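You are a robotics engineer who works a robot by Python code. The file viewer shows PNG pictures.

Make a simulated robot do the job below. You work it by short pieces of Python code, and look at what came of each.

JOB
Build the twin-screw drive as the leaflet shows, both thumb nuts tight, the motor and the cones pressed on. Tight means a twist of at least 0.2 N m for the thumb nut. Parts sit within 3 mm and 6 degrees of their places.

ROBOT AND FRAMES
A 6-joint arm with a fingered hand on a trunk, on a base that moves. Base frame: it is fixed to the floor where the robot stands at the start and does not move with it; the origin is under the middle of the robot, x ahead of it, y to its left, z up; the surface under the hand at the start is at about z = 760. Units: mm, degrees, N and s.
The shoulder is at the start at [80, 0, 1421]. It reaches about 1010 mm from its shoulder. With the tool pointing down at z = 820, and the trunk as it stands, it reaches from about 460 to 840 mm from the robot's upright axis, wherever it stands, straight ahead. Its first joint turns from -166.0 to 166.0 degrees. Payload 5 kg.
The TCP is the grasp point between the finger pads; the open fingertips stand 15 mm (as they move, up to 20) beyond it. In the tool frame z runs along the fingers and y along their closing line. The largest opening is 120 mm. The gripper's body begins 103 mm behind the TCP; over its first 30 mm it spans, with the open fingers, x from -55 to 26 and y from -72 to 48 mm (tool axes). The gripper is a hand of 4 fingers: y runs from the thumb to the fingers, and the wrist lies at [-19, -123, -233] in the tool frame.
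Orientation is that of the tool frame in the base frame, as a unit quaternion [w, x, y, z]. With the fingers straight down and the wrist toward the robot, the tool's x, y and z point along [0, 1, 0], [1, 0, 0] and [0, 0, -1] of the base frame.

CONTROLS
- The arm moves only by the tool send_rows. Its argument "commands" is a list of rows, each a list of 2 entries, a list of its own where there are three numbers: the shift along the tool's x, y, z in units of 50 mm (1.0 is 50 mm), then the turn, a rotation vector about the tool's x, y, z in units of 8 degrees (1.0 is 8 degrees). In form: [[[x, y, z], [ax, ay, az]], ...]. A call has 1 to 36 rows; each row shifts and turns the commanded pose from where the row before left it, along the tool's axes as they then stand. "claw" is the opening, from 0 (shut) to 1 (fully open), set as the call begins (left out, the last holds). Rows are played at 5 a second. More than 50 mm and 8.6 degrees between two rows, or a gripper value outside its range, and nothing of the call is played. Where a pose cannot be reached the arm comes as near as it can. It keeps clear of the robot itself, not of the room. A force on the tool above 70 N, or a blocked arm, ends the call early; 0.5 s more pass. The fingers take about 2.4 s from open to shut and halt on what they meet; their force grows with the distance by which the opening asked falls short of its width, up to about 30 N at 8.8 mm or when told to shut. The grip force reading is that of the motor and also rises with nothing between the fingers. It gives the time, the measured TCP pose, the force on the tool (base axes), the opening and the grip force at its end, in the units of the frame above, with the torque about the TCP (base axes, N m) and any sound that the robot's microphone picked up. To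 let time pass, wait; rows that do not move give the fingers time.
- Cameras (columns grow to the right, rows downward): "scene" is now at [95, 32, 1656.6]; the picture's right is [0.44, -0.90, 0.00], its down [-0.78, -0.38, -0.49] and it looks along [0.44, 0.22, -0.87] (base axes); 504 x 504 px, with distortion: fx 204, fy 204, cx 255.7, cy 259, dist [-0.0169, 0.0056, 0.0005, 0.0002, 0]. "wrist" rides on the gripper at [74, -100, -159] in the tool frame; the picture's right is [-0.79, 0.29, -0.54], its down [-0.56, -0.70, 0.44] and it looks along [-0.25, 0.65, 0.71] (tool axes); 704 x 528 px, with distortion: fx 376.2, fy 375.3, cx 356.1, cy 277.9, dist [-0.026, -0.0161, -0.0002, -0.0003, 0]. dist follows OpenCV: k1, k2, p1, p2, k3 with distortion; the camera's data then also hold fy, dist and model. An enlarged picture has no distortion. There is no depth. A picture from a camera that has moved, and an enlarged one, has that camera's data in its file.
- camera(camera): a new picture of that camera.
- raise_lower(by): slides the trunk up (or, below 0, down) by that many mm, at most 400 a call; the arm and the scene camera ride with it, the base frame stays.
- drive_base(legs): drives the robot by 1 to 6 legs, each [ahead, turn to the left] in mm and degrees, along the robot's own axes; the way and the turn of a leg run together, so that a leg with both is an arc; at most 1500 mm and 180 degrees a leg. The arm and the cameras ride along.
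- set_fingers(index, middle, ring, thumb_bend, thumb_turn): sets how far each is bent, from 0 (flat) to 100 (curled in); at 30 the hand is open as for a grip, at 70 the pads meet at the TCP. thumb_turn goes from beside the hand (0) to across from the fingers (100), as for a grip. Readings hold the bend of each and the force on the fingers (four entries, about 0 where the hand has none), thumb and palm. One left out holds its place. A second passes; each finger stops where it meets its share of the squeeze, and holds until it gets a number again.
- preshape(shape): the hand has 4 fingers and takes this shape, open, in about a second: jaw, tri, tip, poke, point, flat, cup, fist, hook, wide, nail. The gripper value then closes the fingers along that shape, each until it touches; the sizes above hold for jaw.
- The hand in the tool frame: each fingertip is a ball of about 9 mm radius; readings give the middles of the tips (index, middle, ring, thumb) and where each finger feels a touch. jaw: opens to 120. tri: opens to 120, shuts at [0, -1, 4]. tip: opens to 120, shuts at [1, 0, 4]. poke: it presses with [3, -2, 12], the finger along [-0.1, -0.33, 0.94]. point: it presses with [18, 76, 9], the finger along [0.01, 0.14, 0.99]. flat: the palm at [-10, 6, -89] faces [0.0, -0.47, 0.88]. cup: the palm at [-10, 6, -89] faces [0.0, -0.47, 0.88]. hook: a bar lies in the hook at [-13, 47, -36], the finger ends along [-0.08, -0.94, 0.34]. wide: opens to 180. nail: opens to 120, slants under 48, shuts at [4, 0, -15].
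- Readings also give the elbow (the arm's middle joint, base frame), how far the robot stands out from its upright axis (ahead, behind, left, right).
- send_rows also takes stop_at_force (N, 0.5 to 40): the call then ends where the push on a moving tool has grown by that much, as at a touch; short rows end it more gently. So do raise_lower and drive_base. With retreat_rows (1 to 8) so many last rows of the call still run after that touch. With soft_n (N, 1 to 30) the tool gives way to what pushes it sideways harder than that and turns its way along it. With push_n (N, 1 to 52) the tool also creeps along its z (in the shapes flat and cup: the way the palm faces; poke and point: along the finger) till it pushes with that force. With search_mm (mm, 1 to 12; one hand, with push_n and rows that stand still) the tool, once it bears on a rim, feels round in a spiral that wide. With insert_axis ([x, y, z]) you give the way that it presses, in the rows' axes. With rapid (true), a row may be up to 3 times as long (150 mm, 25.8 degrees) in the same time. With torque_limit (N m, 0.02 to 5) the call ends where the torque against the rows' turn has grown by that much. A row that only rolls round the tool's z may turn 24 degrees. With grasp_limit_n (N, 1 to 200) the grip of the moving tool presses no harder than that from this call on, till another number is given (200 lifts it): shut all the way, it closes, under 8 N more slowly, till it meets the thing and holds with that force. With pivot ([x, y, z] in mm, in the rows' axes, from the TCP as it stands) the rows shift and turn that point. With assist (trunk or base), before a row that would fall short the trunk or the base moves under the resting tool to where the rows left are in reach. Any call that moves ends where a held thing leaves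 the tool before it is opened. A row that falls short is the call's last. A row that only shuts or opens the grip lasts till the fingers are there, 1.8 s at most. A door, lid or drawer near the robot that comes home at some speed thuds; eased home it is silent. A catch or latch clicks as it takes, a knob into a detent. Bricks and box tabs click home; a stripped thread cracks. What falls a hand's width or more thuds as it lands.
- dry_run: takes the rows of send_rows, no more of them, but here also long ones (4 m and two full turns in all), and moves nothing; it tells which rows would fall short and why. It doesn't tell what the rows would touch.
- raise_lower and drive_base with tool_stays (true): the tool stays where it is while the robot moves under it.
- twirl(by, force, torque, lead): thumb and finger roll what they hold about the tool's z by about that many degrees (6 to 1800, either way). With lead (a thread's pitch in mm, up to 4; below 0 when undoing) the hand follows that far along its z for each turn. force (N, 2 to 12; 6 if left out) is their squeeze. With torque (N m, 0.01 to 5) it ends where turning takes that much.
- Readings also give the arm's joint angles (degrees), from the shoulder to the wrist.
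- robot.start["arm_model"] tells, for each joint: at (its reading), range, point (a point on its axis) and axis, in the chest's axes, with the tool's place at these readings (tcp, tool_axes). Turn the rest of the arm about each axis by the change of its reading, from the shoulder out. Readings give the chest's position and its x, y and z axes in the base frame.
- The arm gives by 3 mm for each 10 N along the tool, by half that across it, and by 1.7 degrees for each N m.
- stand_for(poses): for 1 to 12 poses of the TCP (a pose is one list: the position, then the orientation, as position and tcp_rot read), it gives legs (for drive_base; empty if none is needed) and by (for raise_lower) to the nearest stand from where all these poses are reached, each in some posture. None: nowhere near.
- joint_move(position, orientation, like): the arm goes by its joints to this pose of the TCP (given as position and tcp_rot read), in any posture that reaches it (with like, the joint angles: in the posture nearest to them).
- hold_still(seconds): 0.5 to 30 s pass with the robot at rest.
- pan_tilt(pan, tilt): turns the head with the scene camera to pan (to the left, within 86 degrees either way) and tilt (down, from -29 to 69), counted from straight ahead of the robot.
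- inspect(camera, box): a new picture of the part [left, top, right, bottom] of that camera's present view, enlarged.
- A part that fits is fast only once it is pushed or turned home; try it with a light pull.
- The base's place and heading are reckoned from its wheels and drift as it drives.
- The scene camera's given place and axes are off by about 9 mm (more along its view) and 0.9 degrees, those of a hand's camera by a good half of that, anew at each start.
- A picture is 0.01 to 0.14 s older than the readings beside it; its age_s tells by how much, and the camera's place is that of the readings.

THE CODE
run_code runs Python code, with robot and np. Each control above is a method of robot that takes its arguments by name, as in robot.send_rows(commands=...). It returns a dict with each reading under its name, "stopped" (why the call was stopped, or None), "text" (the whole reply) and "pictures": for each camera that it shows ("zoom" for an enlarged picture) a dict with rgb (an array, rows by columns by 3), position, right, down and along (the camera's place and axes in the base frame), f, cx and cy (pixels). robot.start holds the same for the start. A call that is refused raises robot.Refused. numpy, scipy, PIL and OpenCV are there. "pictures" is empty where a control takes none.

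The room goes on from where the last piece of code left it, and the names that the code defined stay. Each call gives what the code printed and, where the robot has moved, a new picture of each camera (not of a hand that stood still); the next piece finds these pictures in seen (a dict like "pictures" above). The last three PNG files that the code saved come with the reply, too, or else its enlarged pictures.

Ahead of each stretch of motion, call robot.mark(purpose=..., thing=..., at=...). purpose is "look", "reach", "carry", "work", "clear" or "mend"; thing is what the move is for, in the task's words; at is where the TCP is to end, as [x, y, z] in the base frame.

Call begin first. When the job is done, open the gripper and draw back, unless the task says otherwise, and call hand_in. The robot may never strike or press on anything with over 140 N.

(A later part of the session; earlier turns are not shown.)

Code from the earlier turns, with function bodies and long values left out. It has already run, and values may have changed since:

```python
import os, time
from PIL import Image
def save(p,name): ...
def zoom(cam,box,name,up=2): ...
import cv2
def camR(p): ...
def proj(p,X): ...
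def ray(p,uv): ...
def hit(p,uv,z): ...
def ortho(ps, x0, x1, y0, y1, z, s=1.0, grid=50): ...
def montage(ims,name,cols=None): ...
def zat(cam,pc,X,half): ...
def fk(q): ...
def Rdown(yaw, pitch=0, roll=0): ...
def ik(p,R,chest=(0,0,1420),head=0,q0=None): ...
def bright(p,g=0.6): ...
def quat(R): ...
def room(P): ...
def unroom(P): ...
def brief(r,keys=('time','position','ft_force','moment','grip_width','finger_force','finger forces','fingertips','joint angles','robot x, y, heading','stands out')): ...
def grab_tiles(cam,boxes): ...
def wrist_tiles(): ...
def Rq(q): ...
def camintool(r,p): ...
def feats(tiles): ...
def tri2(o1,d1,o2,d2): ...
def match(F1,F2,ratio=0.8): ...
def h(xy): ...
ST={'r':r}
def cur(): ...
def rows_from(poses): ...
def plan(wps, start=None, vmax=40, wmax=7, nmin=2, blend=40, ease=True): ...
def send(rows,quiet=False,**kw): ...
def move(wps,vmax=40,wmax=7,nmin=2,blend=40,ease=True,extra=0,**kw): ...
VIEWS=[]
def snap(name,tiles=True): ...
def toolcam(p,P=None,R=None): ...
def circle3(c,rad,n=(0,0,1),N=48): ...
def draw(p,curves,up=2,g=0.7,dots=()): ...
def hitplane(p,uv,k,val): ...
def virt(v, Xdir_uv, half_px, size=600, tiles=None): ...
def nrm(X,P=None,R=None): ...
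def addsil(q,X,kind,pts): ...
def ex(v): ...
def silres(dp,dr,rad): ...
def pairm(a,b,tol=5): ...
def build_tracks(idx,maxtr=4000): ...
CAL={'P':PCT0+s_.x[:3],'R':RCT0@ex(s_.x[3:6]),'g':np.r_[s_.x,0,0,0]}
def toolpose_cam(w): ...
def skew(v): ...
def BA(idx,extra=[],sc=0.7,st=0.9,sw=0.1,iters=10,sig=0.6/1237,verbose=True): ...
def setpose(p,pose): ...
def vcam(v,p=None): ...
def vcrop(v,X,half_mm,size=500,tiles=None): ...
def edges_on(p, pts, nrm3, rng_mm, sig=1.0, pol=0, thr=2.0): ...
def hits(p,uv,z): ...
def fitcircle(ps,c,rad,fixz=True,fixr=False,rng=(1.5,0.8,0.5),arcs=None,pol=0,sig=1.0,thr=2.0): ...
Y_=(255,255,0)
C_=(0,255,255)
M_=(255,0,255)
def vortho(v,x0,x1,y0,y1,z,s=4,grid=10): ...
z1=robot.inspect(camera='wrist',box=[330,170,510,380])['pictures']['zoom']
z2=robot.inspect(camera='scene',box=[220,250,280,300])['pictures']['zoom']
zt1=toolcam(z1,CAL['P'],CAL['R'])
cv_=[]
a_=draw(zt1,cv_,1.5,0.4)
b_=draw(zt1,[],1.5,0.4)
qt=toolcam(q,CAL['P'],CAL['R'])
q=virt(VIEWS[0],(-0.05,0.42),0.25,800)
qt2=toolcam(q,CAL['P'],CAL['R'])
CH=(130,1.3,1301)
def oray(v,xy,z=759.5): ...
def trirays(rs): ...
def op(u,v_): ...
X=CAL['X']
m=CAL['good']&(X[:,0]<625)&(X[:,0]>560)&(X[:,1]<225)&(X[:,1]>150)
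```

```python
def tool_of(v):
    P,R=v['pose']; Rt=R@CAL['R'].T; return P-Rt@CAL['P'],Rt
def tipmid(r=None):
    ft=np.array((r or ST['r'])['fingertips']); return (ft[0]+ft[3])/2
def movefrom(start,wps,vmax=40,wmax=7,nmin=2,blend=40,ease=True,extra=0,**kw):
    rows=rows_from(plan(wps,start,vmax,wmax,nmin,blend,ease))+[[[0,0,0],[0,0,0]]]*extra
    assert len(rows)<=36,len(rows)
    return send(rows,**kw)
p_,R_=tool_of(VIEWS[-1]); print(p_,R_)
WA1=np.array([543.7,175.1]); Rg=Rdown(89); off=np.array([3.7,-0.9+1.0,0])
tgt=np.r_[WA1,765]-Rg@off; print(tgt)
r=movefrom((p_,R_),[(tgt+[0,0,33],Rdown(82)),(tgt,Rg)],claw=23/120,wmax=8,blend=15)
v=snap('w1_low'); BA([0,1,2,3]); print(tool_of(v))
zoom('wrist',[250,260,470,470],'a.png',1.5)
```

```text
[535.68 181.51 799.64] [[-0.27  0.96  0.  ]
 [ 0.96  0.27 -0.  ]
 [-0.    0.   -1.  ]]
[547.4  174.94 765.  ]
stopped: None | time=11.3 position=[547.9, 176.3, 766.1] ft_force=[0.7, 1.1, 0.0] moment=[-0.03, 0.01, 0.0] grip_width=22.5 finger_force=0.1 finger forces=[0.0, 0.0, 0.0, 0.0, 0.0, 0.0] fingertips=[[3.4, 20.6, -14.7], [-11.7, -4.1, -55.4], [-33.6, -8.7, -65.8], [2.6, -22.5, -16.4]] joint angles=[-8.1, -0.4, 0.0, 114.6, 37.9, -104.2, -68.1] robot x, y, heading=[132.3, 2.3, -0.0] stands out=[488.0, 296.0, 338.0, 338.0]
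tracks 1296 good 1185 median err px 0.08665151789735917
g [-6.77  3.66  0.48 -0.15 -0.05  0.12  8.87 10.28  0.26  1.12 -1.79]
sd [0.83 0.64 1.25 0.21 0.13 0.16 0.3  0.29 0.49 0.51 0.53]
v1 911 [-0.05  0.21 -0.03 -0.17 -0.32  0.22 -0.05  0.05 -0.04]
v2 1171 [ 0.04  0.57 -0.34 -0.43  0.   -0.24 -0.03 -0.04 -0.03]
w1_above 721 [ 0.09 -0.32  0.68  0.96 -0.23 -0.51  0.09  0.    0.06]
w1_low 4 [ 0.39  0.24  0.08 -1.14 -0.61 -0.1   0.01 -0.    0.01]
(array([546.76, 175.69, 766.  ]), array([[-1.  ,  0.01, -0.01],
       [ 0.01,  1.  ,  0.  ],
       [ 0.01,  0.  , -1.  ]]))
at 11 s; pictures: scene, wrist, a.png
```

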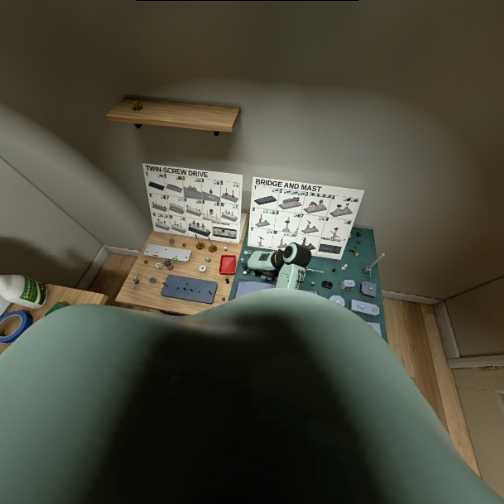

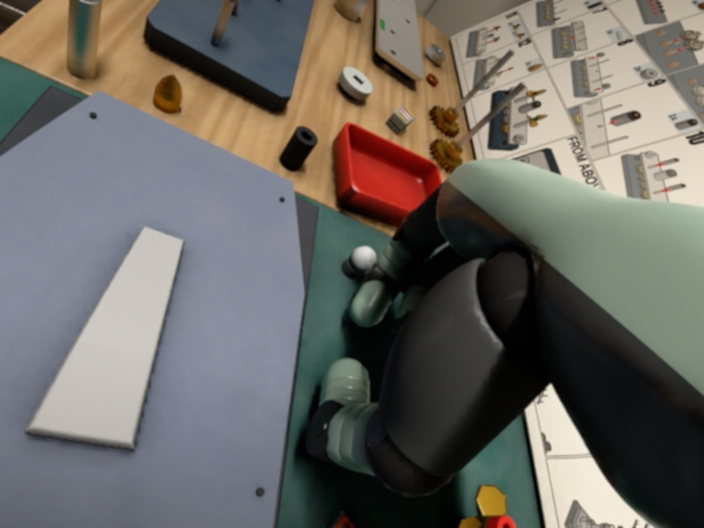

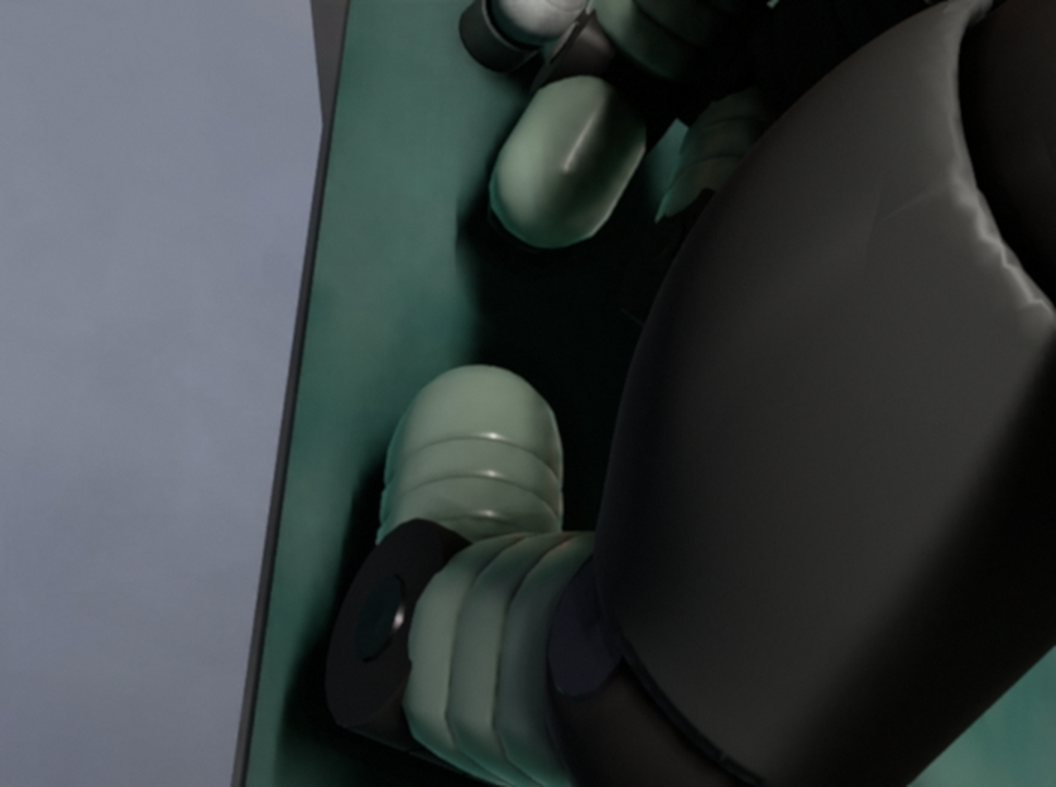

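```python
X=CAL['X'][CAL['good']]; Xr=np.array([room(x) for x in X])
def fitplane(P):
    for thr in (20,5,2,1):
        c=P.mean(0); n=np.linalg.svd(P-c,full_matrices=False)[2][2]; d=(P-c)@n; P=P[abs(d-np.median(d))<thr]
    return c,n*np.sign(n[2]),len(P),d.std()
pl1=fitplane(X[(Xr[:,0]>715)&(Xr[:,1]>150)&(Xr[:,2]>770)]); pl2=fitplane(X[(Xr[:,0]>715)&(Xr[:,1]<110)&(Xr[:,2]>775)]); print(pl1,pl2,room(pl1[0]),room(pl2[0]))
def mkplane(c,n,cen,w,hh):
    n=np.array(n,float); a=np.cross([0,0,1.],n) if abs(n[2])<.99 else np.array([0,-1.,0]); a/=np.linalg.norm(a); b=np.cross(a,n)
    cen=np.array(cen,float); cen=cen-((cen-c)@n)*n
    return dict(o=cen-a*w/2-b*hh/2,a=a,b=b,n=n,w=w,h=hh)
PLANES={'leaf1':mkplane(pl1[0],pl1[1],unroom([785,345,885]),430,290),'leaf2':mkplane(pl2[0],pl2[1],unroom([785,-110,885]),430,290),
        'wood':mkplane(np.array([0,0,759.5]),[0,0,1],[430,480,759.5],500,460),'green':mkplane(np.array([0,0,759.5]),[0,0,1],[740,0,759.5],600,500)}
# hand mask in the wrist picture (generous)
HM=np.zeros((528,704),np.uint8); cv2.fillPoly(HM,[np.array([(450,150),(520,150),(704,190),(704,528),(260,528),(260,470),(310,350),(340,280),(360,235),(420,185)])],1)
def rect(v,pl,s=3.0):
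    U,V=np.meshgrid(np.arange(int(pl['w']*s))/s,np.arange(int(pl['h']*s))/s); P=pl['o']+U[...,None]*pl['a']+V[...,None]*pl['b']
    out=np.zeros(U.shape,np.float32); M=np.zeros(U.shape,bool); c=(P-v['pose'][0])@v['pose'][1]
    front=(c[...,2]>30)&(abs(c[...,0])<1.1*c[...,2])&(abs(c[...,1])<0.85*c[...,2])
    if front.sum()<5000: return None
    c[~front]=[50,50,1]; xy=(c[...,:2]/c[...,2:]).astype(np.float32)
    for t in v['tiles']:
        if '_hp' not in t:
            g=np.log(cv2.cvtColor(t['rgb'],cv2.COLOR_RGB2GRAY).astype(np.float32)+8); t['_hp']=cv2.GaussianBlur(g,(0,0),1.0)-cv2.GaussianBlur(g,(0,0),14)
        u=xy[...,0]*np.float32(t['f'])+np.float32(t['cx']); w=xy[...,1]*np.float32(t['f'])+np.float32(t['cy']); hh,ww=t['_hp'].shape
        m=front&(u>3)&(u<ww-4)&(w>3)&(w<hh-4)
        if m.any(): out[m]=cv2.remap(t['_hp'],u,w,cv2.INTER_LINEAR)[m]; M|=m
    M&=cv2.remap(HM,xy[...,0]*np.float32(370)+np.float32(356),xy[...,1]*np.float32(370)+np.float32(278),cv2.INTER_NEAREST)==0
    d=P-v['pose'][0]; M&=abs(d@pl['n'])/np.linalg.norm(d,axis=-1)>0.25
    return cv2.GaussianBlur(out,(0,0),1.0),M
def plane_tracks(idx,names=None,s=3.0,hw=20,sr=12,cmin=0.9):
    T=[]
    for nm in names or PLANES:
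        pl=PLANES[nm]; R={i:rect(VIEWS[i],pl,s) for i in idx}; R={i:x for i,x in R.items() if x is not None}
        E={i:cv2.erode(x[1].astype(np.uint8),np.ones((2*hw+7,2*hw+7),np.uint8),borderValue=0) for i,x in R.items()}
        used=np.ones((int(pl['h']*s),int(pl['w']*s)),np.uint8); used[:hw+sr+1]=0;used[-hw-sr-1:]=0;used[:,:hw+sr+1]=0;used[:,-hw-sr-1:]=0; cnt=0
        for i in sorted(R,key=lambda i:-E[i].sum()):
            pts=cv2.goodFeaturesToTrack(R[i][0],150,0.002,25,mask=E[i]&used,blockSize=21)
            if pts is None: continue
            for u,w in pts[:,0].astype(int):
                tp=R[i][0][w-hw:w+hw+1,u-hw:u+hw+1]; obs=[(i,u,w)]
                for j in R:
                    if j==i or not E[j][w,u]: continue
                    cc=cv2.matchTemplate(R[j][0][w-hw-sr:w+hw+sr+1,u-hw-sr:u+hw+sr+1],tp,cv2.TM_CCOEFF_NORMED); _,mx,_,(a,b)=cv2.minMaxLoc(cc)
                    if mx<cmin or not(0<a<2*sr and 0<b<2*sr): continue
                    gx=(cc[b,a+1]-cc[b,a-1])/2; gy=(cc[b+1,a]-cc[b-1,a])/2; hxy=(cc[b+1,a+1]+cc[b-1,a-1]-cc[b+1,a-1]-cc[b-1,a+1])/4
                    Hh=np.array([[cc[b,a+1]+cc[b,a-1]-2*mx,hxy],[hxy,cc[b+1,a]+cc[b-1,a]-2*mx]])
                    if np.linalg.eigvalsh(Hh)[1]>-0.004: continue
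                    o=-np.linalg.solve(Hh,[gx,gy])
                    if abs(o).max()<1: obs.append((j,u+a-sr+o[0],w+b-sr+o[1]))
                if len(obs)>1:
                    cv2.circle(used,(int(u),int(w)),20,0,-1); t=[]
                    for j,a,b in obs:
                        c=(pl['o']+a/s*pl['a']+b/s*pl['b']-VIEWS[j]['pose'][0])@VIEWS[j]['pose'][1]; t.append((j,c[:2]/c[2]))
                    T.append(t); cnt+=1
        print(nm,cnt,end='; ')
    return T
t0=time.time(); PT=plane_tracks([0,1,2,3]); print(time.time()-t0, sum(any(i==3 for i,_ in t) for t in PT))
BA([0,1,2,3],PT); v=VIEWS[3]; p_,R_=tool_of(v); print(p_, 'tipmid',p_+R_@tipmid())
print(fitcircle([vcrop(x,[543.2,176.6,765],16) for x in VIEWS[:2]],[543.6,175,765.3],7.8))
z=robot.inspect(camera='wrist',box=[200,60,420,330])['pictures']['zoom']
Image.fromarray(draw(vcam(v,z),[(circle3([533.7,230.5,773.5],7.7,np.array([533.7,230.5,773.5])-v['pose'][0]),Y_)],2,.6,[([477.32,210.76,794.81],M_),([477.03,226.18,793.34],M_),([495.91,241.82,775.6],M_)])).save('a.png')
```

```text
(array([677.47, 403.54, 841.46]), array([-0.83, -0.24,  0.5 ]), 284, np.float64(0.33524191547587745)) (array([733.62, 238.97, 859.48]), array([-0.83, -0.24,  0.5 ]), 730, np.float64(0.29392278758826407)) [763.63 196.66 841.46] [771.22  22.95 859.48]
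code24:37: RuntimeWarning: overflow encountered in scalar negative
  for i in sorted(R,key=lambda i:-E[i].sum()):
leaf1 38; leaf2 53; wood 12; green 7; 15.844997644424438 5
tracks 1406 good 1287 median err px 0.0820614918440714
g [-6.57  3.67  0.17 -0.2  -0.05  0.11  8.86 10.33  0.26  1.07 -1.79]
sd [0.81 0.63 1.22 0.21 0.13 0.16 0.3  0.29 0.49 0.51 0.53]
v1 1007 [ 0.02  0.23 -0.1  -0.14 -0.31  0.15 -0.05  0.05 -0.03]
v2 1258 [-0.    0.55 -0.33 -0.53 -0.02 -0.23 -0.03 -0.05 -0.04]
w1_above 769 [ 0.06 -0.27  0.77  0.87 -0.2  -0.42  0.1   0.01  0.06]
w1_low 6 [ 0.45  0.22  0.04 -1.08 -0.68 -0.14  0.01 -0.01  0.  ]
[546.82 175.62 765.96] tipmid [543.89 174.69 781.52]
(array([543.68, 174.82, 765.3 ]), np.float64(7.683368044508252), (np.float64(0.06), 131))
at 11 s; pictures: a.png
```

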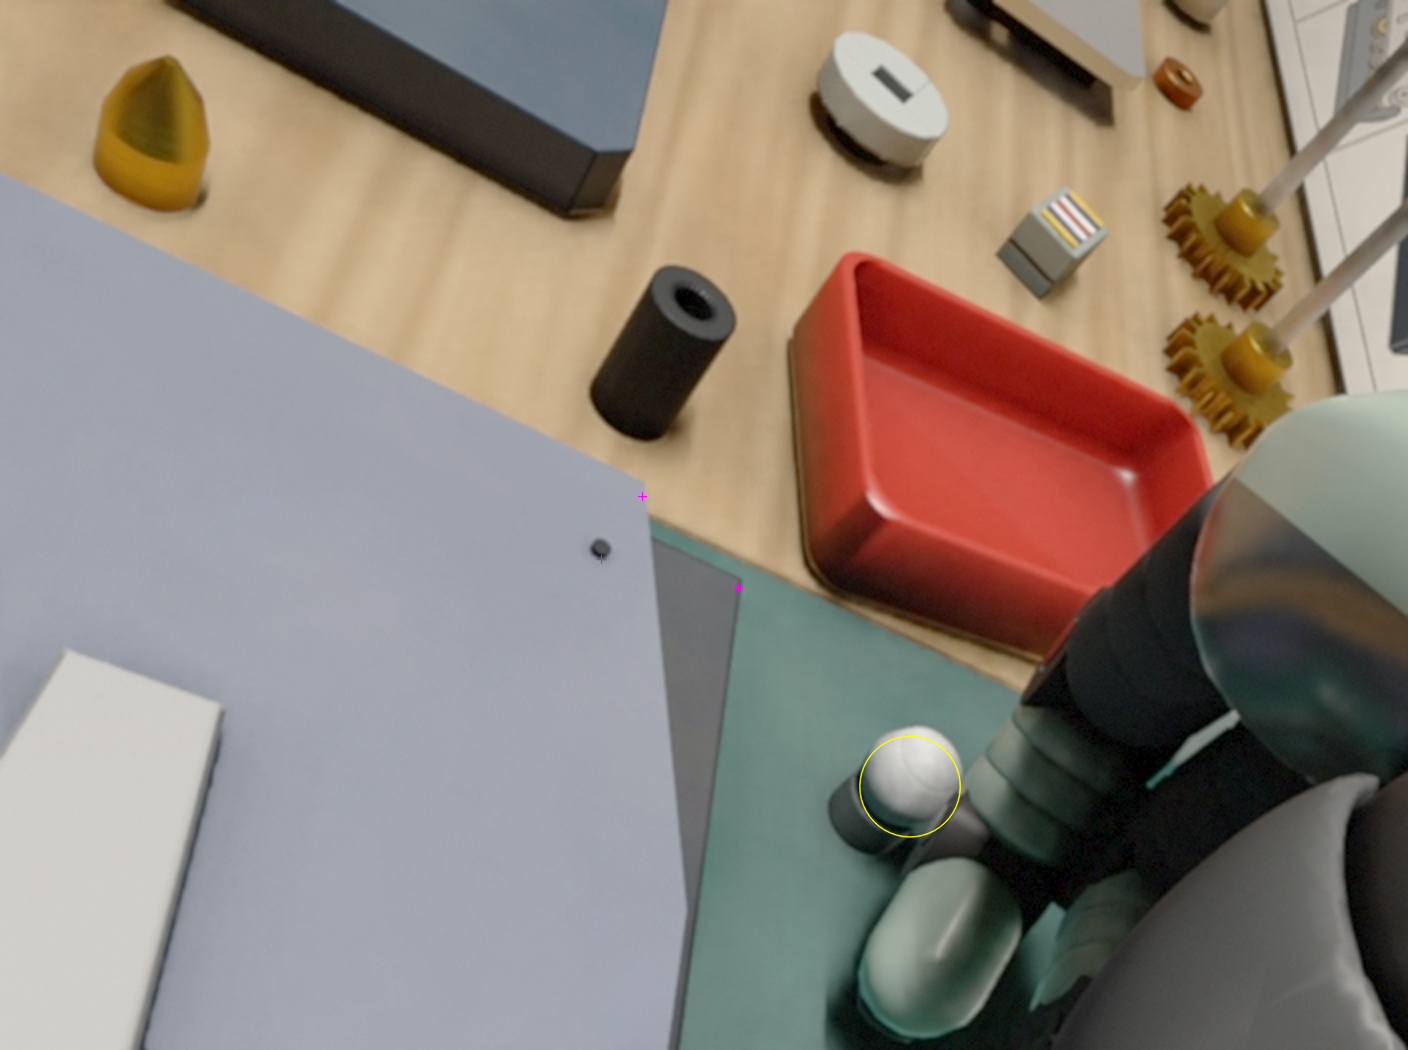

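```python
def ob_ortho(k,u,v_):
    x,y=op(u,v_); c=(np.array([x,y,759.5])-POSE_OLD[k][0])@POSE_OLD[k][1]; return (k,c[:2]/c[2])
def ob_px(k,p,uv,up=1): return (k,((np.array(uv,float)+.5)/up-.5-[p['cx'],p['cy']])/p['f'])
POSE_OLD=[v['pose'] for v in VIEWS]
MAN=[]
for pts,uv in (([(203,335),(926,329),(195,912)],(910,777)),([(230,567),(960,564),(210,1129)],(644,484)),([(158,491),(878,488),(145,1071)],(742,580)),([(299,565),(1032,563),(285,1125)],(600,549))):
    MAN.append([ob_ortho(k,*p) for k,p in enumerate(pts)]+[ob_px(3,z,uv,2)])
BA([0,1,2,3],PT+MAN*3)
PT=plane_tracks([0,1,2,3],cmin=0.8,sr=18); print(sum(any(i==3 for i,_ in t) for t in PT))
BA([0,1,2,3],PT+MAN); p_,R_=tool_of(v); print(p_, 'tipmid',p_+R_@tipmid())
print(fitcircle([vcrop(x,[543.2,176.6,765],16) for x in VIEWS[:2]],[543.6,175,765.3],7.8))
X=CAL['X']; print(X[-4:]); m=CAL['good']&(X[:,2]<765); print(np.median(X[m,2]),m.sum())
```

```text
tracks 1418 good 1289 median err px 0.08414826364121551
g [-6.22  3.63 -0.5  -0.3  -0.07  0.11  8.83 10.44  0.25  0.94 -1.79]
sd [0.69 0.62 1.   0.18 0.13 0.16 0.29 0.26 0.48 0.49 0.53]
v1 1013 [ 0.13  0.22 -0.26 -0.17 -0.32 -0.01 -0.06  0.05 -0.03]
v2 1264 [-0.07  0.51 -0.27 -0.74 -0.07 -0.17 -0.04 -0.05 -0.03]
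w1_above 777 [ 0.01 -0.08  1.02  0.71 -0.05 -0.17  0.11  0.01  0.06]
w1_low 15 [ 0.6   0.14 -0.11 -0.92 -0.89 -0.29  0.01 -0.01 -0.01]
leaf1 36; leaf2 54; wood 24; green 19; 9
tracks 1433 good 1308 median err px 0.08332283545217552
g [-6.34  3.68 -0.24 -0.28 -0.06  0.1   8.86 10.4   0.2   0.96 -1.79]
sd [0.72 0.62 1.05 0.19 0.13 0.16 0.3  0.27 0.48 0.49 0.53]
v1 1030 [ 0.09  0.26 -0.23 -0.19 -0.33  0.02 -0.06  0.05 -0.03]
v2 1277 [-0.07  0.52 -0.24 -0.7  -0.11 -0.14 -0.04 -0.05 -0.02]
w1_above 778 [ 0.01 -0.14  1.03  0.73 -0.15 -0.16  0.11  0.01  0.08]
w1_low 11 [ 0.6   0.21 -0.17 -0.88 -0.8  -0.36  0.01 -0.01 -0.03]
[547.02 175.5  765.74] tipmid [544.09 174.56 781.3 ]
(array([543.22, 174.78, 765.3 ]), np.float64(7.669504485506523), (np.float64(0.07), 121))
[[532.96 230.63 774.77]
 [476.5  226.35 794.87]
 [495.34 241.88 776.87]
 [476.78 210.9  795.84]]
760.6167569319814 39
at 11 s; pictures: none, as the robot has not moved
```

```python
Z=[[0,0,0],[0,0,0]]
def shift_rows(dw,R=None,n=1):
    R=cur()[1] if R is None else R
    return [[(R.T@np.array(dw,float)/50/n).round(5).tolist(),[0,0,0]]]*n
r=send(shift_rows([-0.8,0.1,-8],n=2),stop_at_force=3)
r=send([Z]*3,push_n=3); print(r['text'][:300])
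zoom('wrist',[290,260,430,400],'a.png',1.5)
```

```text
stopped: None | time=12.0 position=[547.3, 175.8, 756.5] ft_force=[0.0, -0.3, -0.2] moment=[0.01, 0.0, 0.0] grip_width=22.5 finger_force=0.1 finger forces=[0.0, 0.1, 0.1, 0.0, 0.0, 0.0] fingertips=[[3.4, 20.6, -14.7], [-11.7, -4.1, -55.4], [-33.6, -8.7, -65.8], [2.6, -22.5, -16.4]] joint angles=[-8.0, -0.9, 0.0, 113.8, 37.7, -103.2, -68.9] robot x, y, heading=[132.3, 2.3, -0.0] stands out=[487.0, 296.0, 338.0, 338.0]
stopped: None | time=12.9 position=[546.7, 175.4, 753.8] ft_force=[-0.7, 1.3, 2.4] moment=[0.05, 0.0, -0.04] grip_width=22.6 finger_force=0.1 finger forces=[2.1, 0.1, 0.1, 0.0, 0.0, 0.0] fingertips=[[4.4, 20.0, -15.3], [-11.7, -4.1, -55.4], [-33.6, -8.7, -65.8], [2.6, -22.5, -16.4]] joint angles=[-8.0, -1.0, 0.0, 113.4, 37.6, -102.8, -69.2] robot x, y, heading=[132.3, 2.3, -0.0] stands out=[487.0, 296.0, 338.0, 338.0]
time: 12.9
position: [546.7, 175.4, 753.8]
tcp_rot: [-0.002, 0.007, 1.0, 0.0]
ft_force: [-0.7, 1.3, 2.4]
mean force: [0.16, 0.24, 0.57]
moment: [0.05, 0.0, -0.04]
grip_width: 22.6
finger_force: 0.1
shape: nail
bend: [72.0, 93.0, 95.0, 48.0, 100.0]
finger forces: [2.1, 0.1, 0.1, 0.0, 0.0, 0.0]
finger
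at 13 s; pictures: scene, wrist, a.png
```

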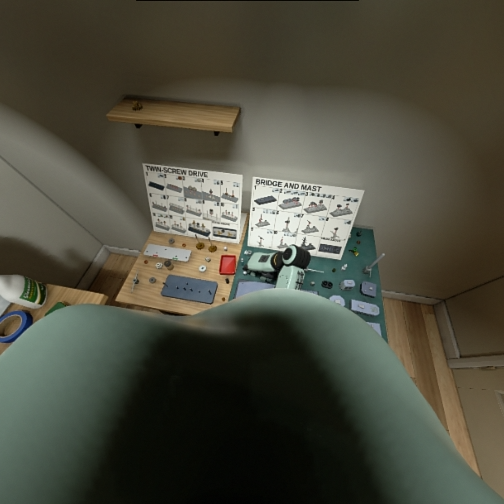

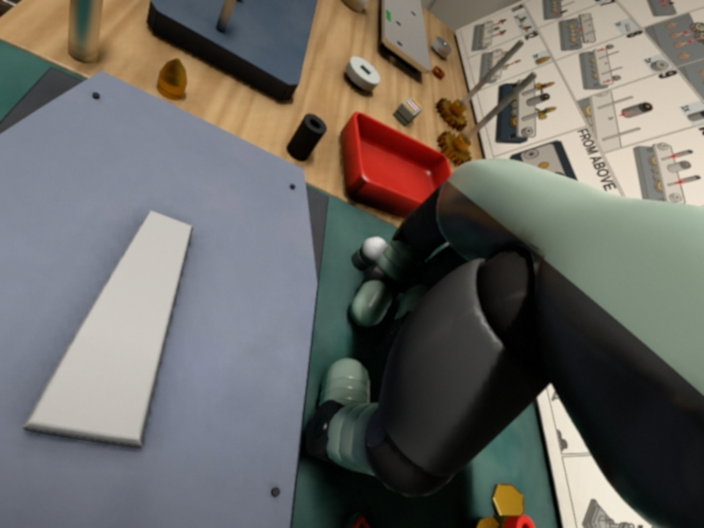

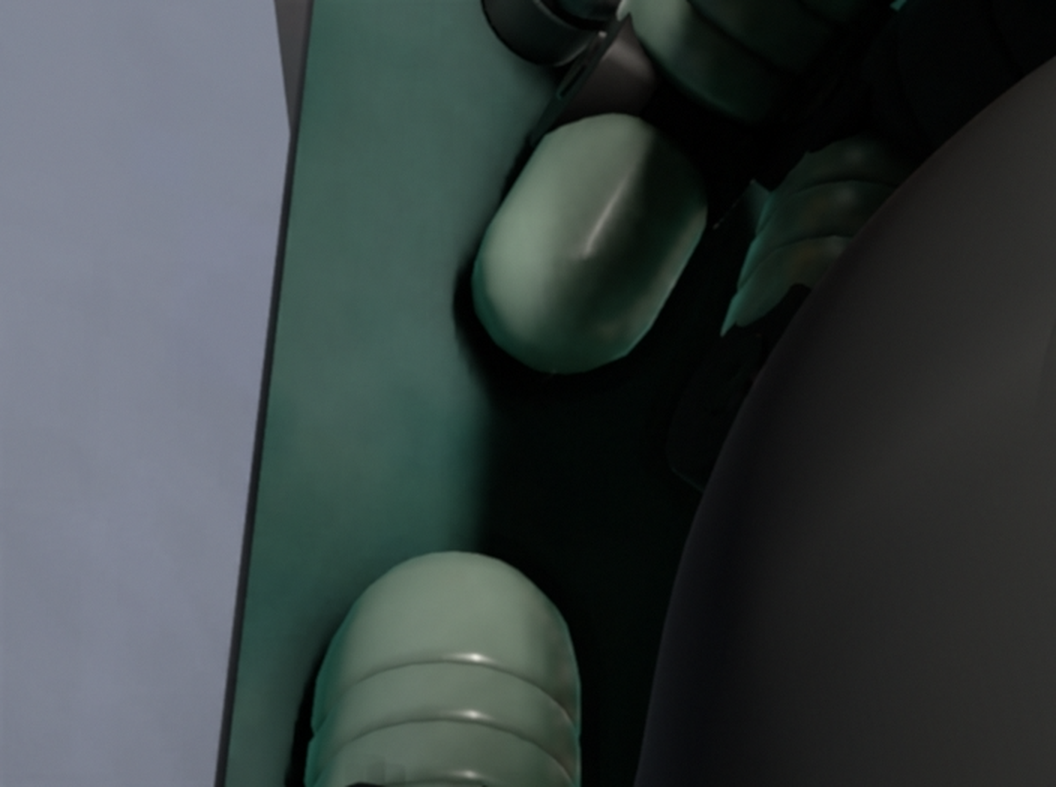

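```python
z=robot.inspect(camera='wrist',box=[325,295,405,385])['pictures']['zoom']
zt=toolcam(z,CAL['P'],CAL['R'])
z['rgb']=cv2.GaussianBlur(z['rgb'],(0,0),1.5); zt['rgb']=z['rgb']
Image.fromarray(draw(zt,[(circle3([3.5,-.8,-12.5],8),Y_)],2,0.35)).save('a.png')
```

```text
at 13 s; pictures: a.png
```

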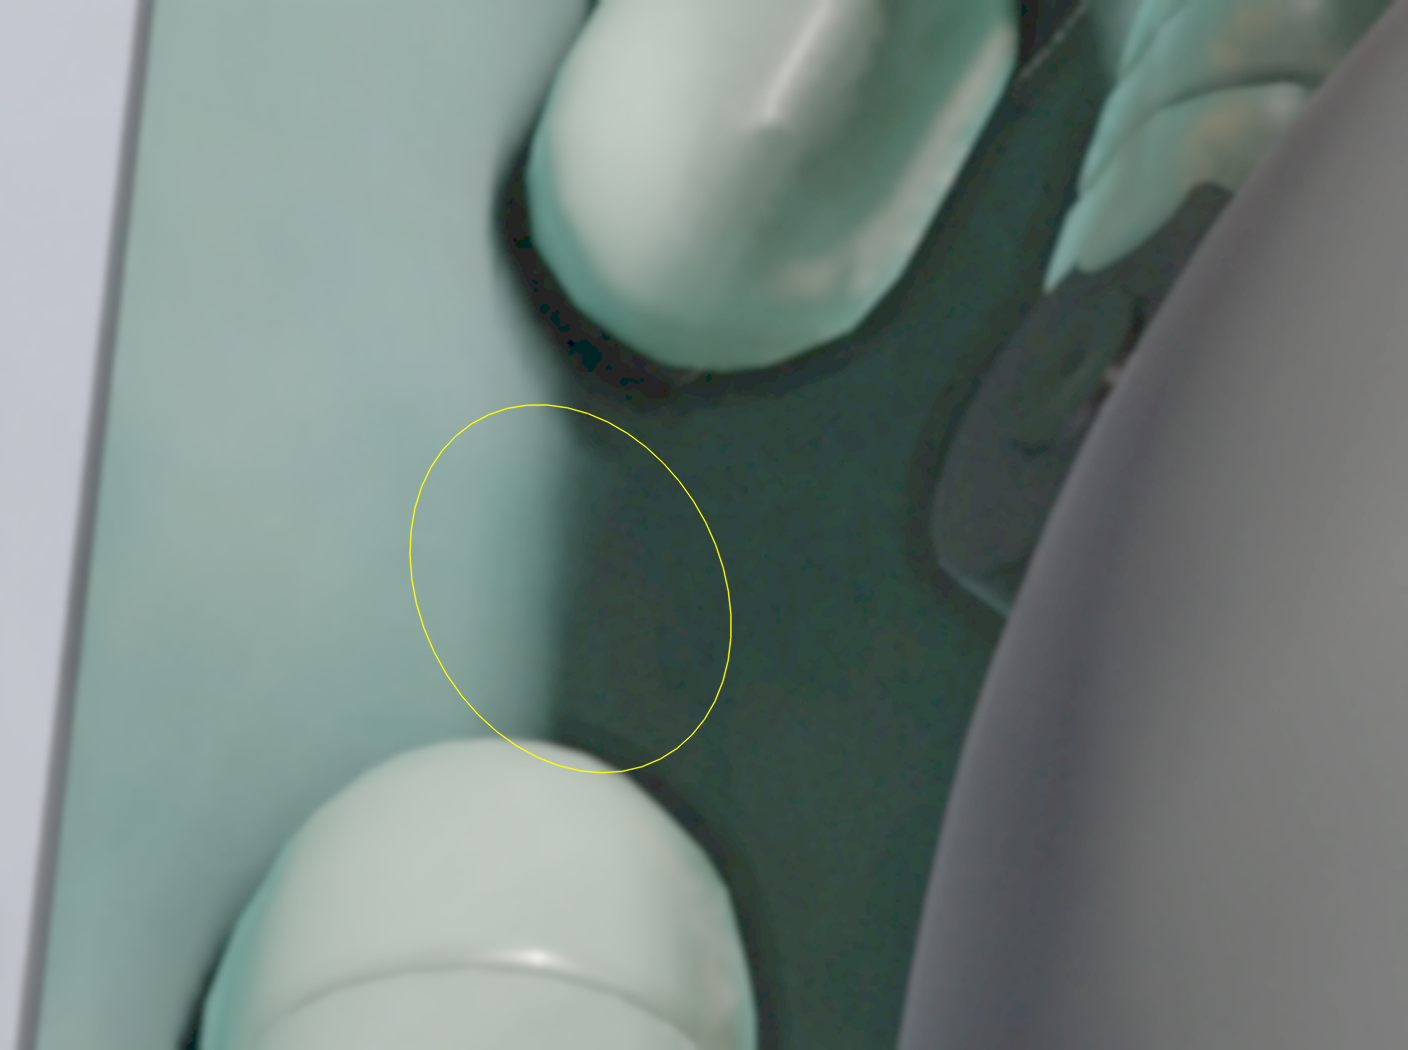

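```python
z2=robot.inspect(camera='scene',box=[235,240,305,300])['pictures']['zoom']
Image.fromarray(draw(z2,[],2,0.55)).save('a.png')
z3=robot.inspect(camera='wrist',box=[260,280,560,528])['pictures']['zoom']
Image.fromarray(draw(z3,[],2,0.45)).save('b.png')
v=VIEWS[3]; q=vcrop(v,[543.2,174.8,766],40,800)
Image.fromarray(draw(q,[(circle3([543.2,174.8,766.3],8),Y_)],1,0.4)).save('c.png')
```

```text
at 13 s; pictures: a.png, b.png, c.png
```

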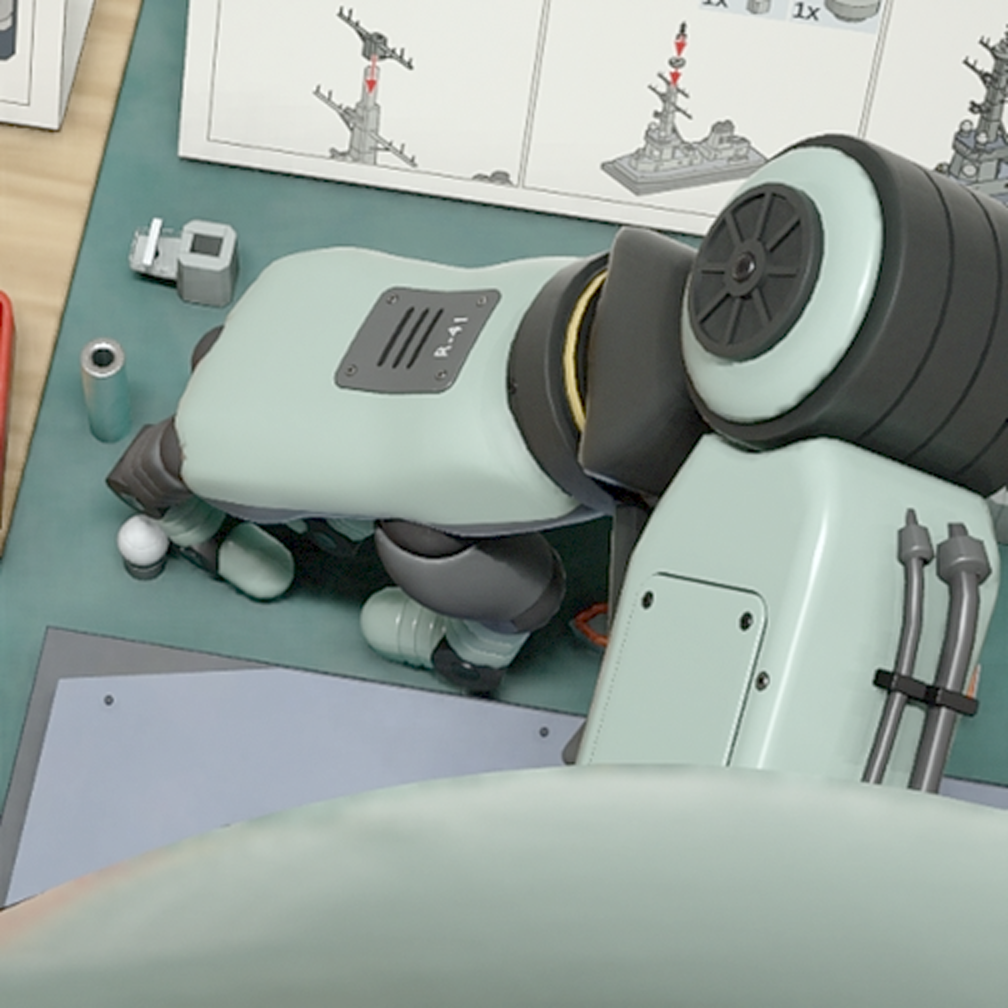

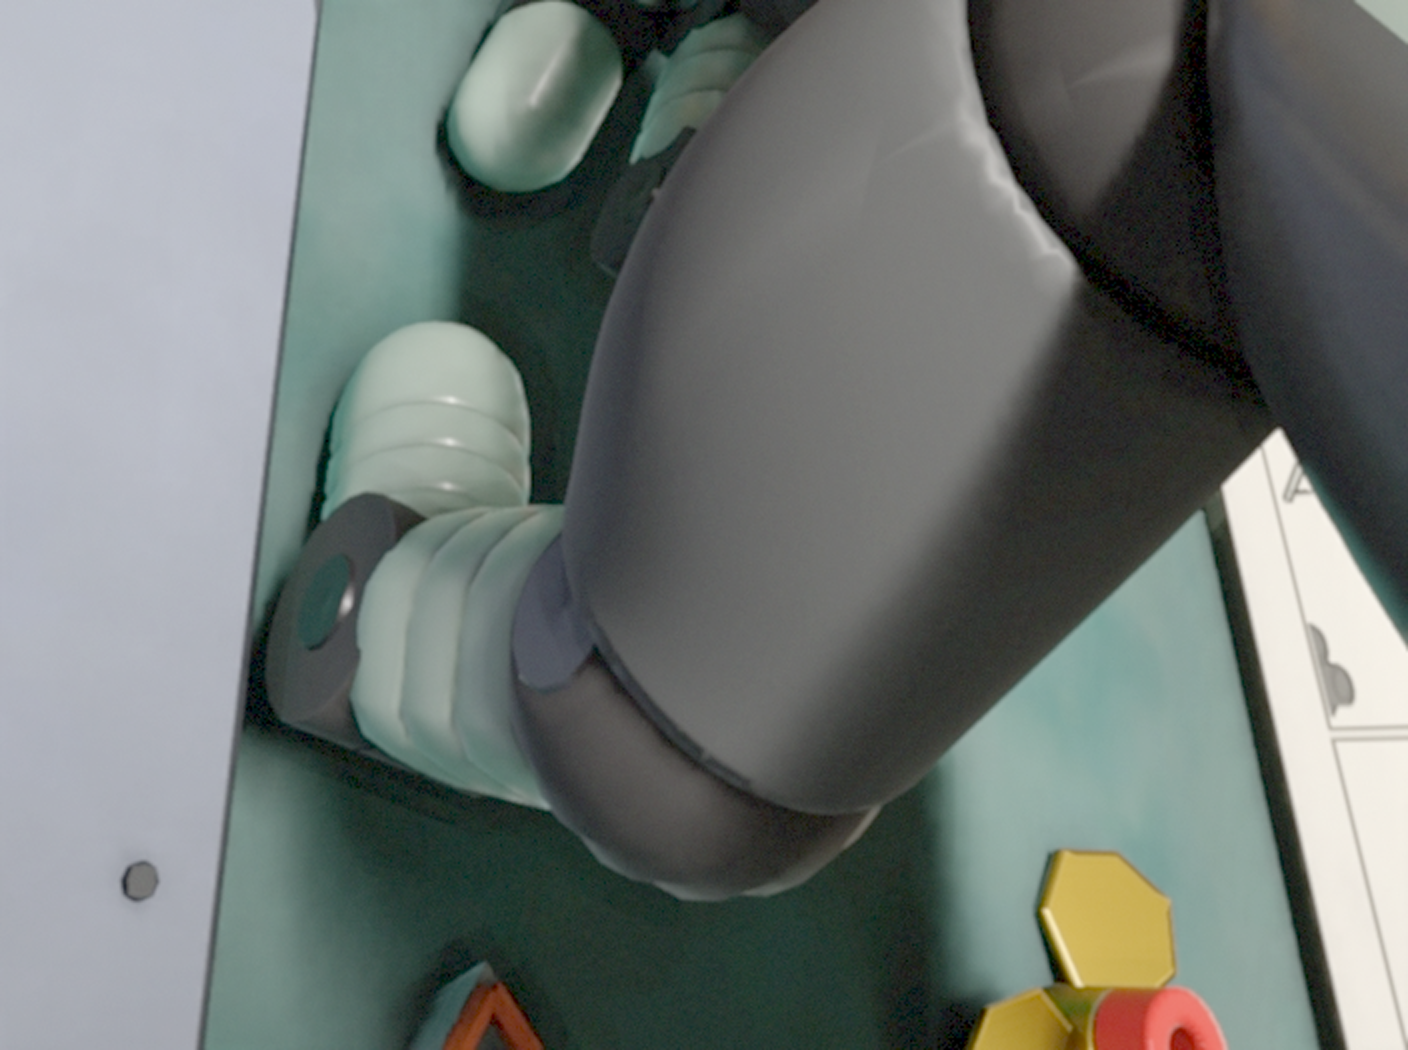

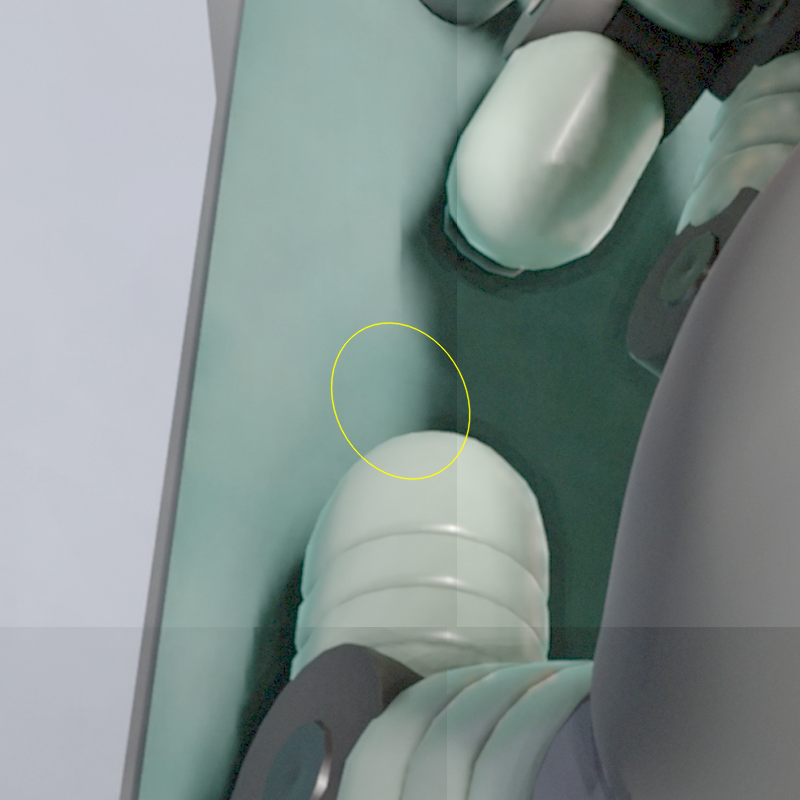

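```python
def scene_tiles(ls=(110,155,200,245,290,335),ts=(222,266),w=56): return grab_tiles('scene',[[l,t,l+w,t+w] for t in ts for l in ls])
ST2=scene_tiles()
Image.fromarray((255*(ortho(ST2,200,1000,-350,800,760,1.4)/255.)**.7).astype(np.uint8)).save('a.png')
z3=robot.inspect(camera='wrist',box=[0,0,480,250])['pictures']['zoom']
Image.fromarray(draw(z3,[],2,0.6)).save('b.png')
```

```text
at 13 s; pictures: a.png, b.png
```

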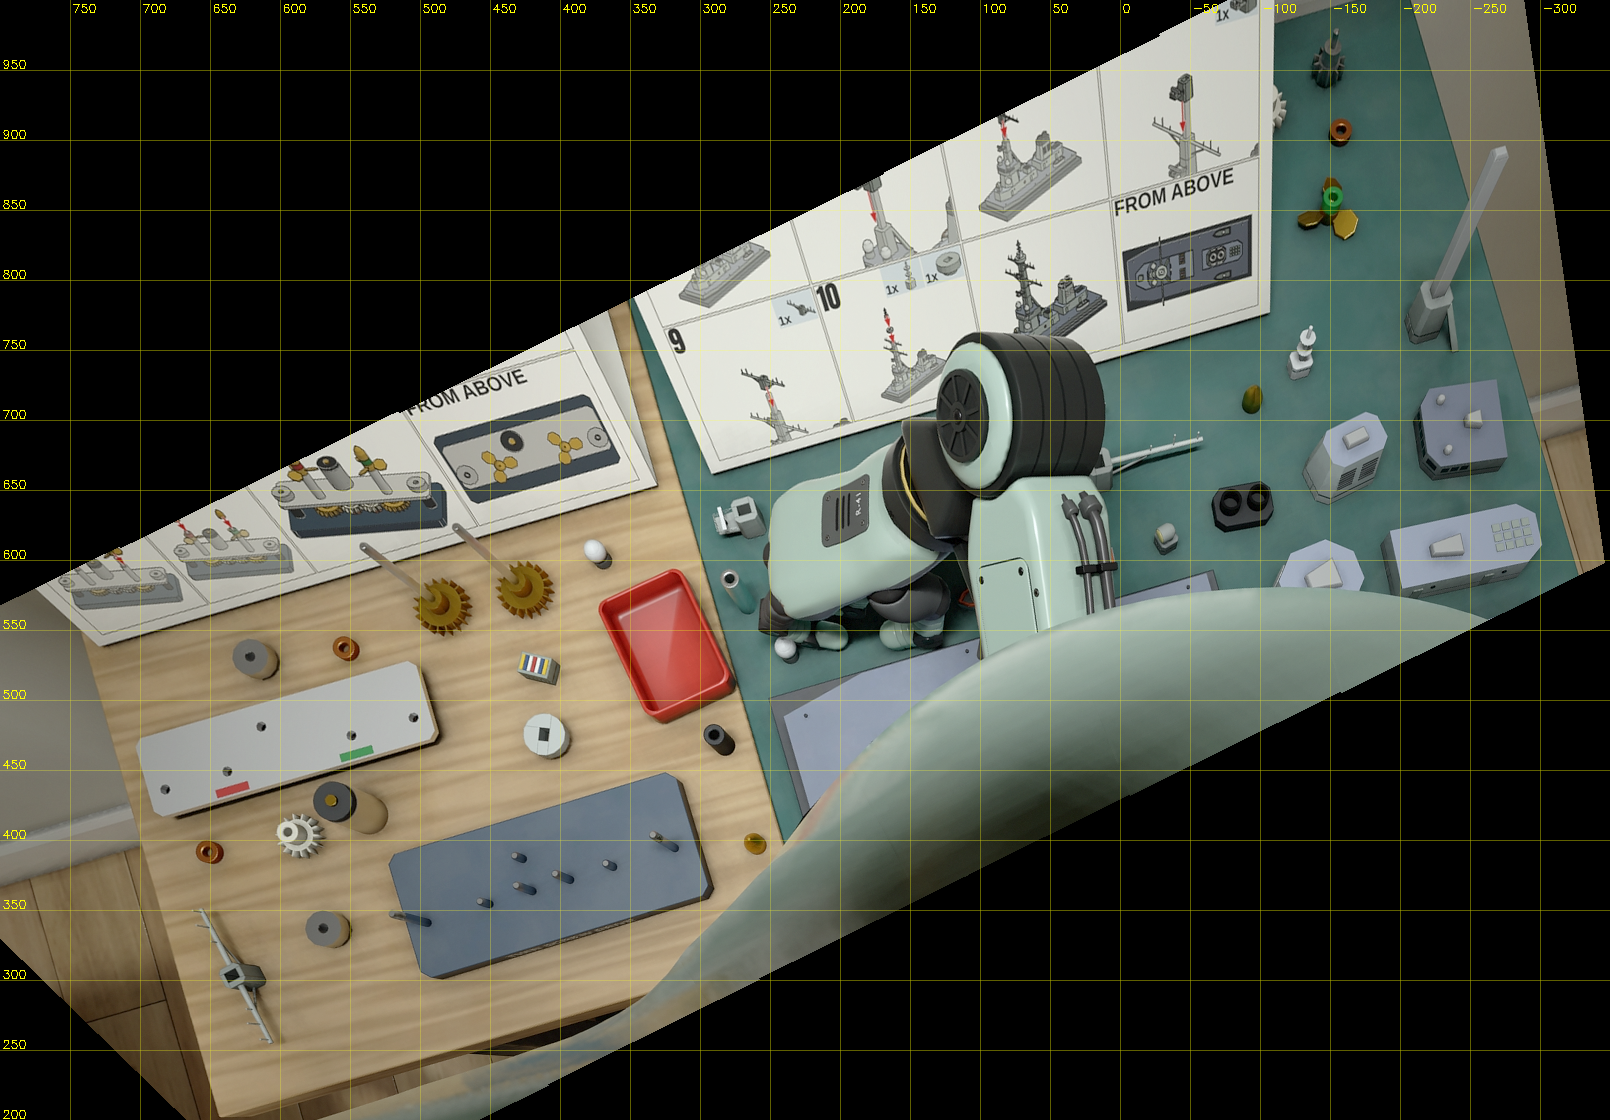

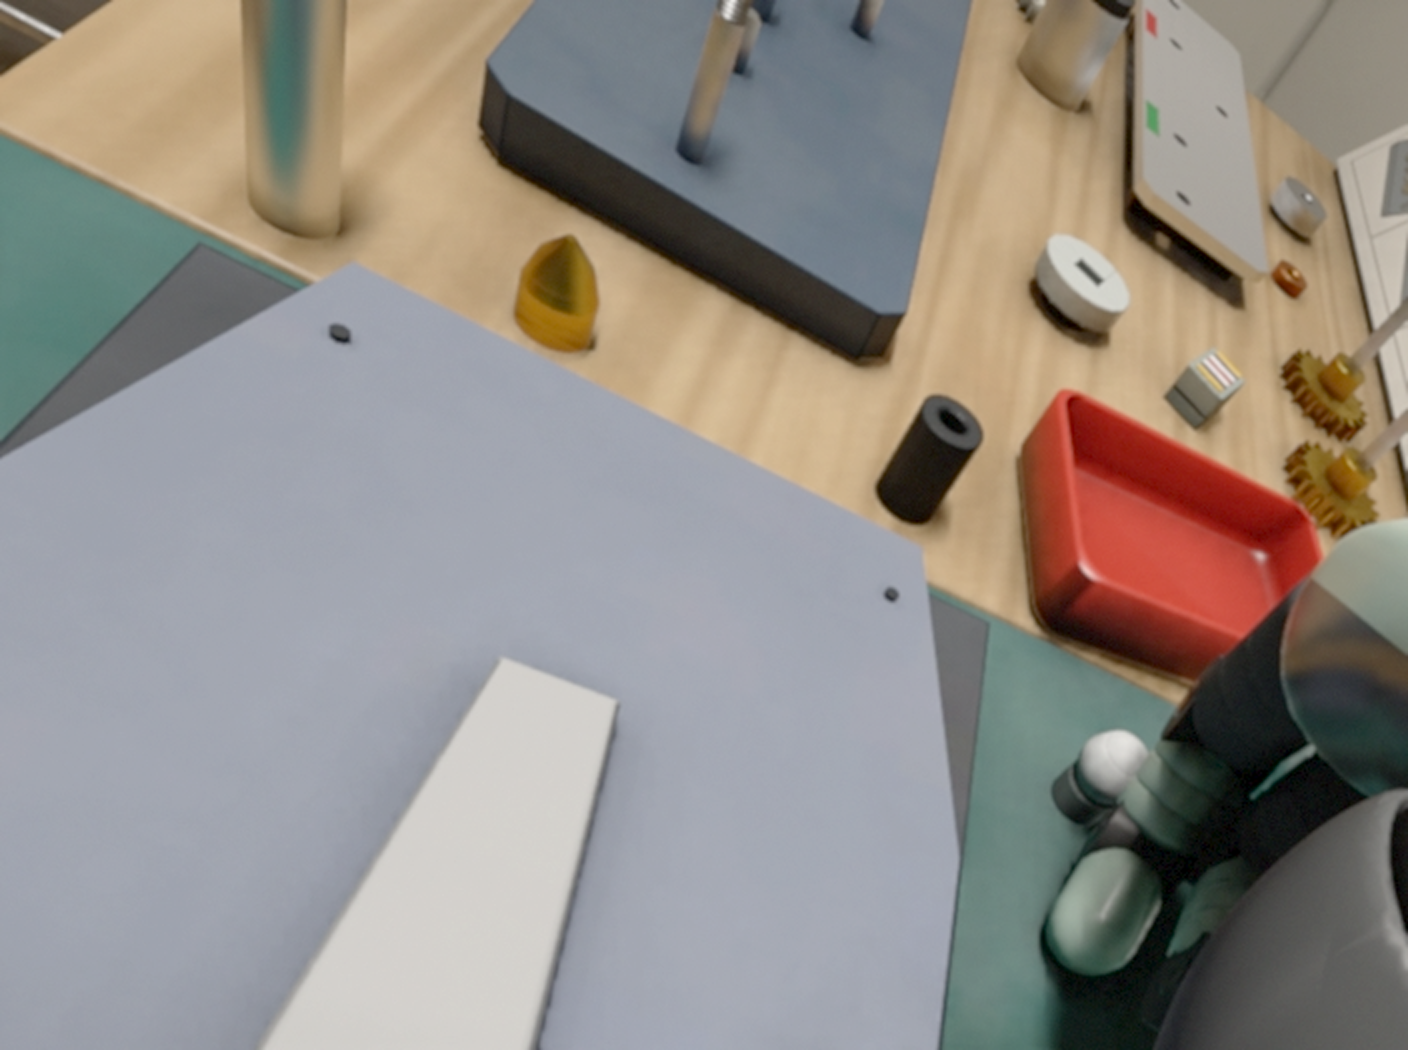

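```python
p0,R0=cur()
robot.mark(purpose='mend',thing='first washer (no longer at its place)',at=[float(p0[0])-20,float(p0[1]),840])
r=move([(p0+[0,0,45],R0),(p0+[-20,0,90],Rdown(70))],blend=20)
v=snap('w1_search')
z2=robot.inspect(camera='scene',box=[235,235,325,300])['pictures']['zoom']
Image.fromarray(draw(z2,[],2,0.55)).save('a.png')
z3=robot.inspect(camera='wrist',box=[180,200,620,528])['pictures']['zoom']
Image.fromarray(draw(z3,[],2,0.5)).save('b.png')
```

```text
stopped: None | time=14.5 position=[527.4, 176.3, 844.2] ft_force=[-0.8, 0.0, 0.0] moment=[-0.02, -0.06, 0.01] grip_width=22.7 finger_force=0.0 finger forces=[0.0, 0.0, 0.0, 0.0, 0.0, 0.0] fingertips=[[4.1, 20.4, -14.6], [-11.7, -4.1, -55.4], [-33.6, -8.7, -65.8], [2.6, -22.5, -16.4]] joint angles=[-10.2, -4.2, 0.0, 133.3, 32.4, -105.2, -44.0] robot x, y, heading=[132.3, 2.3, -0.0] stands out=[464.0, 296.0, 338.0, 338.0]
at 14 s; pictures: scene, wrist, a.png, b.png
```

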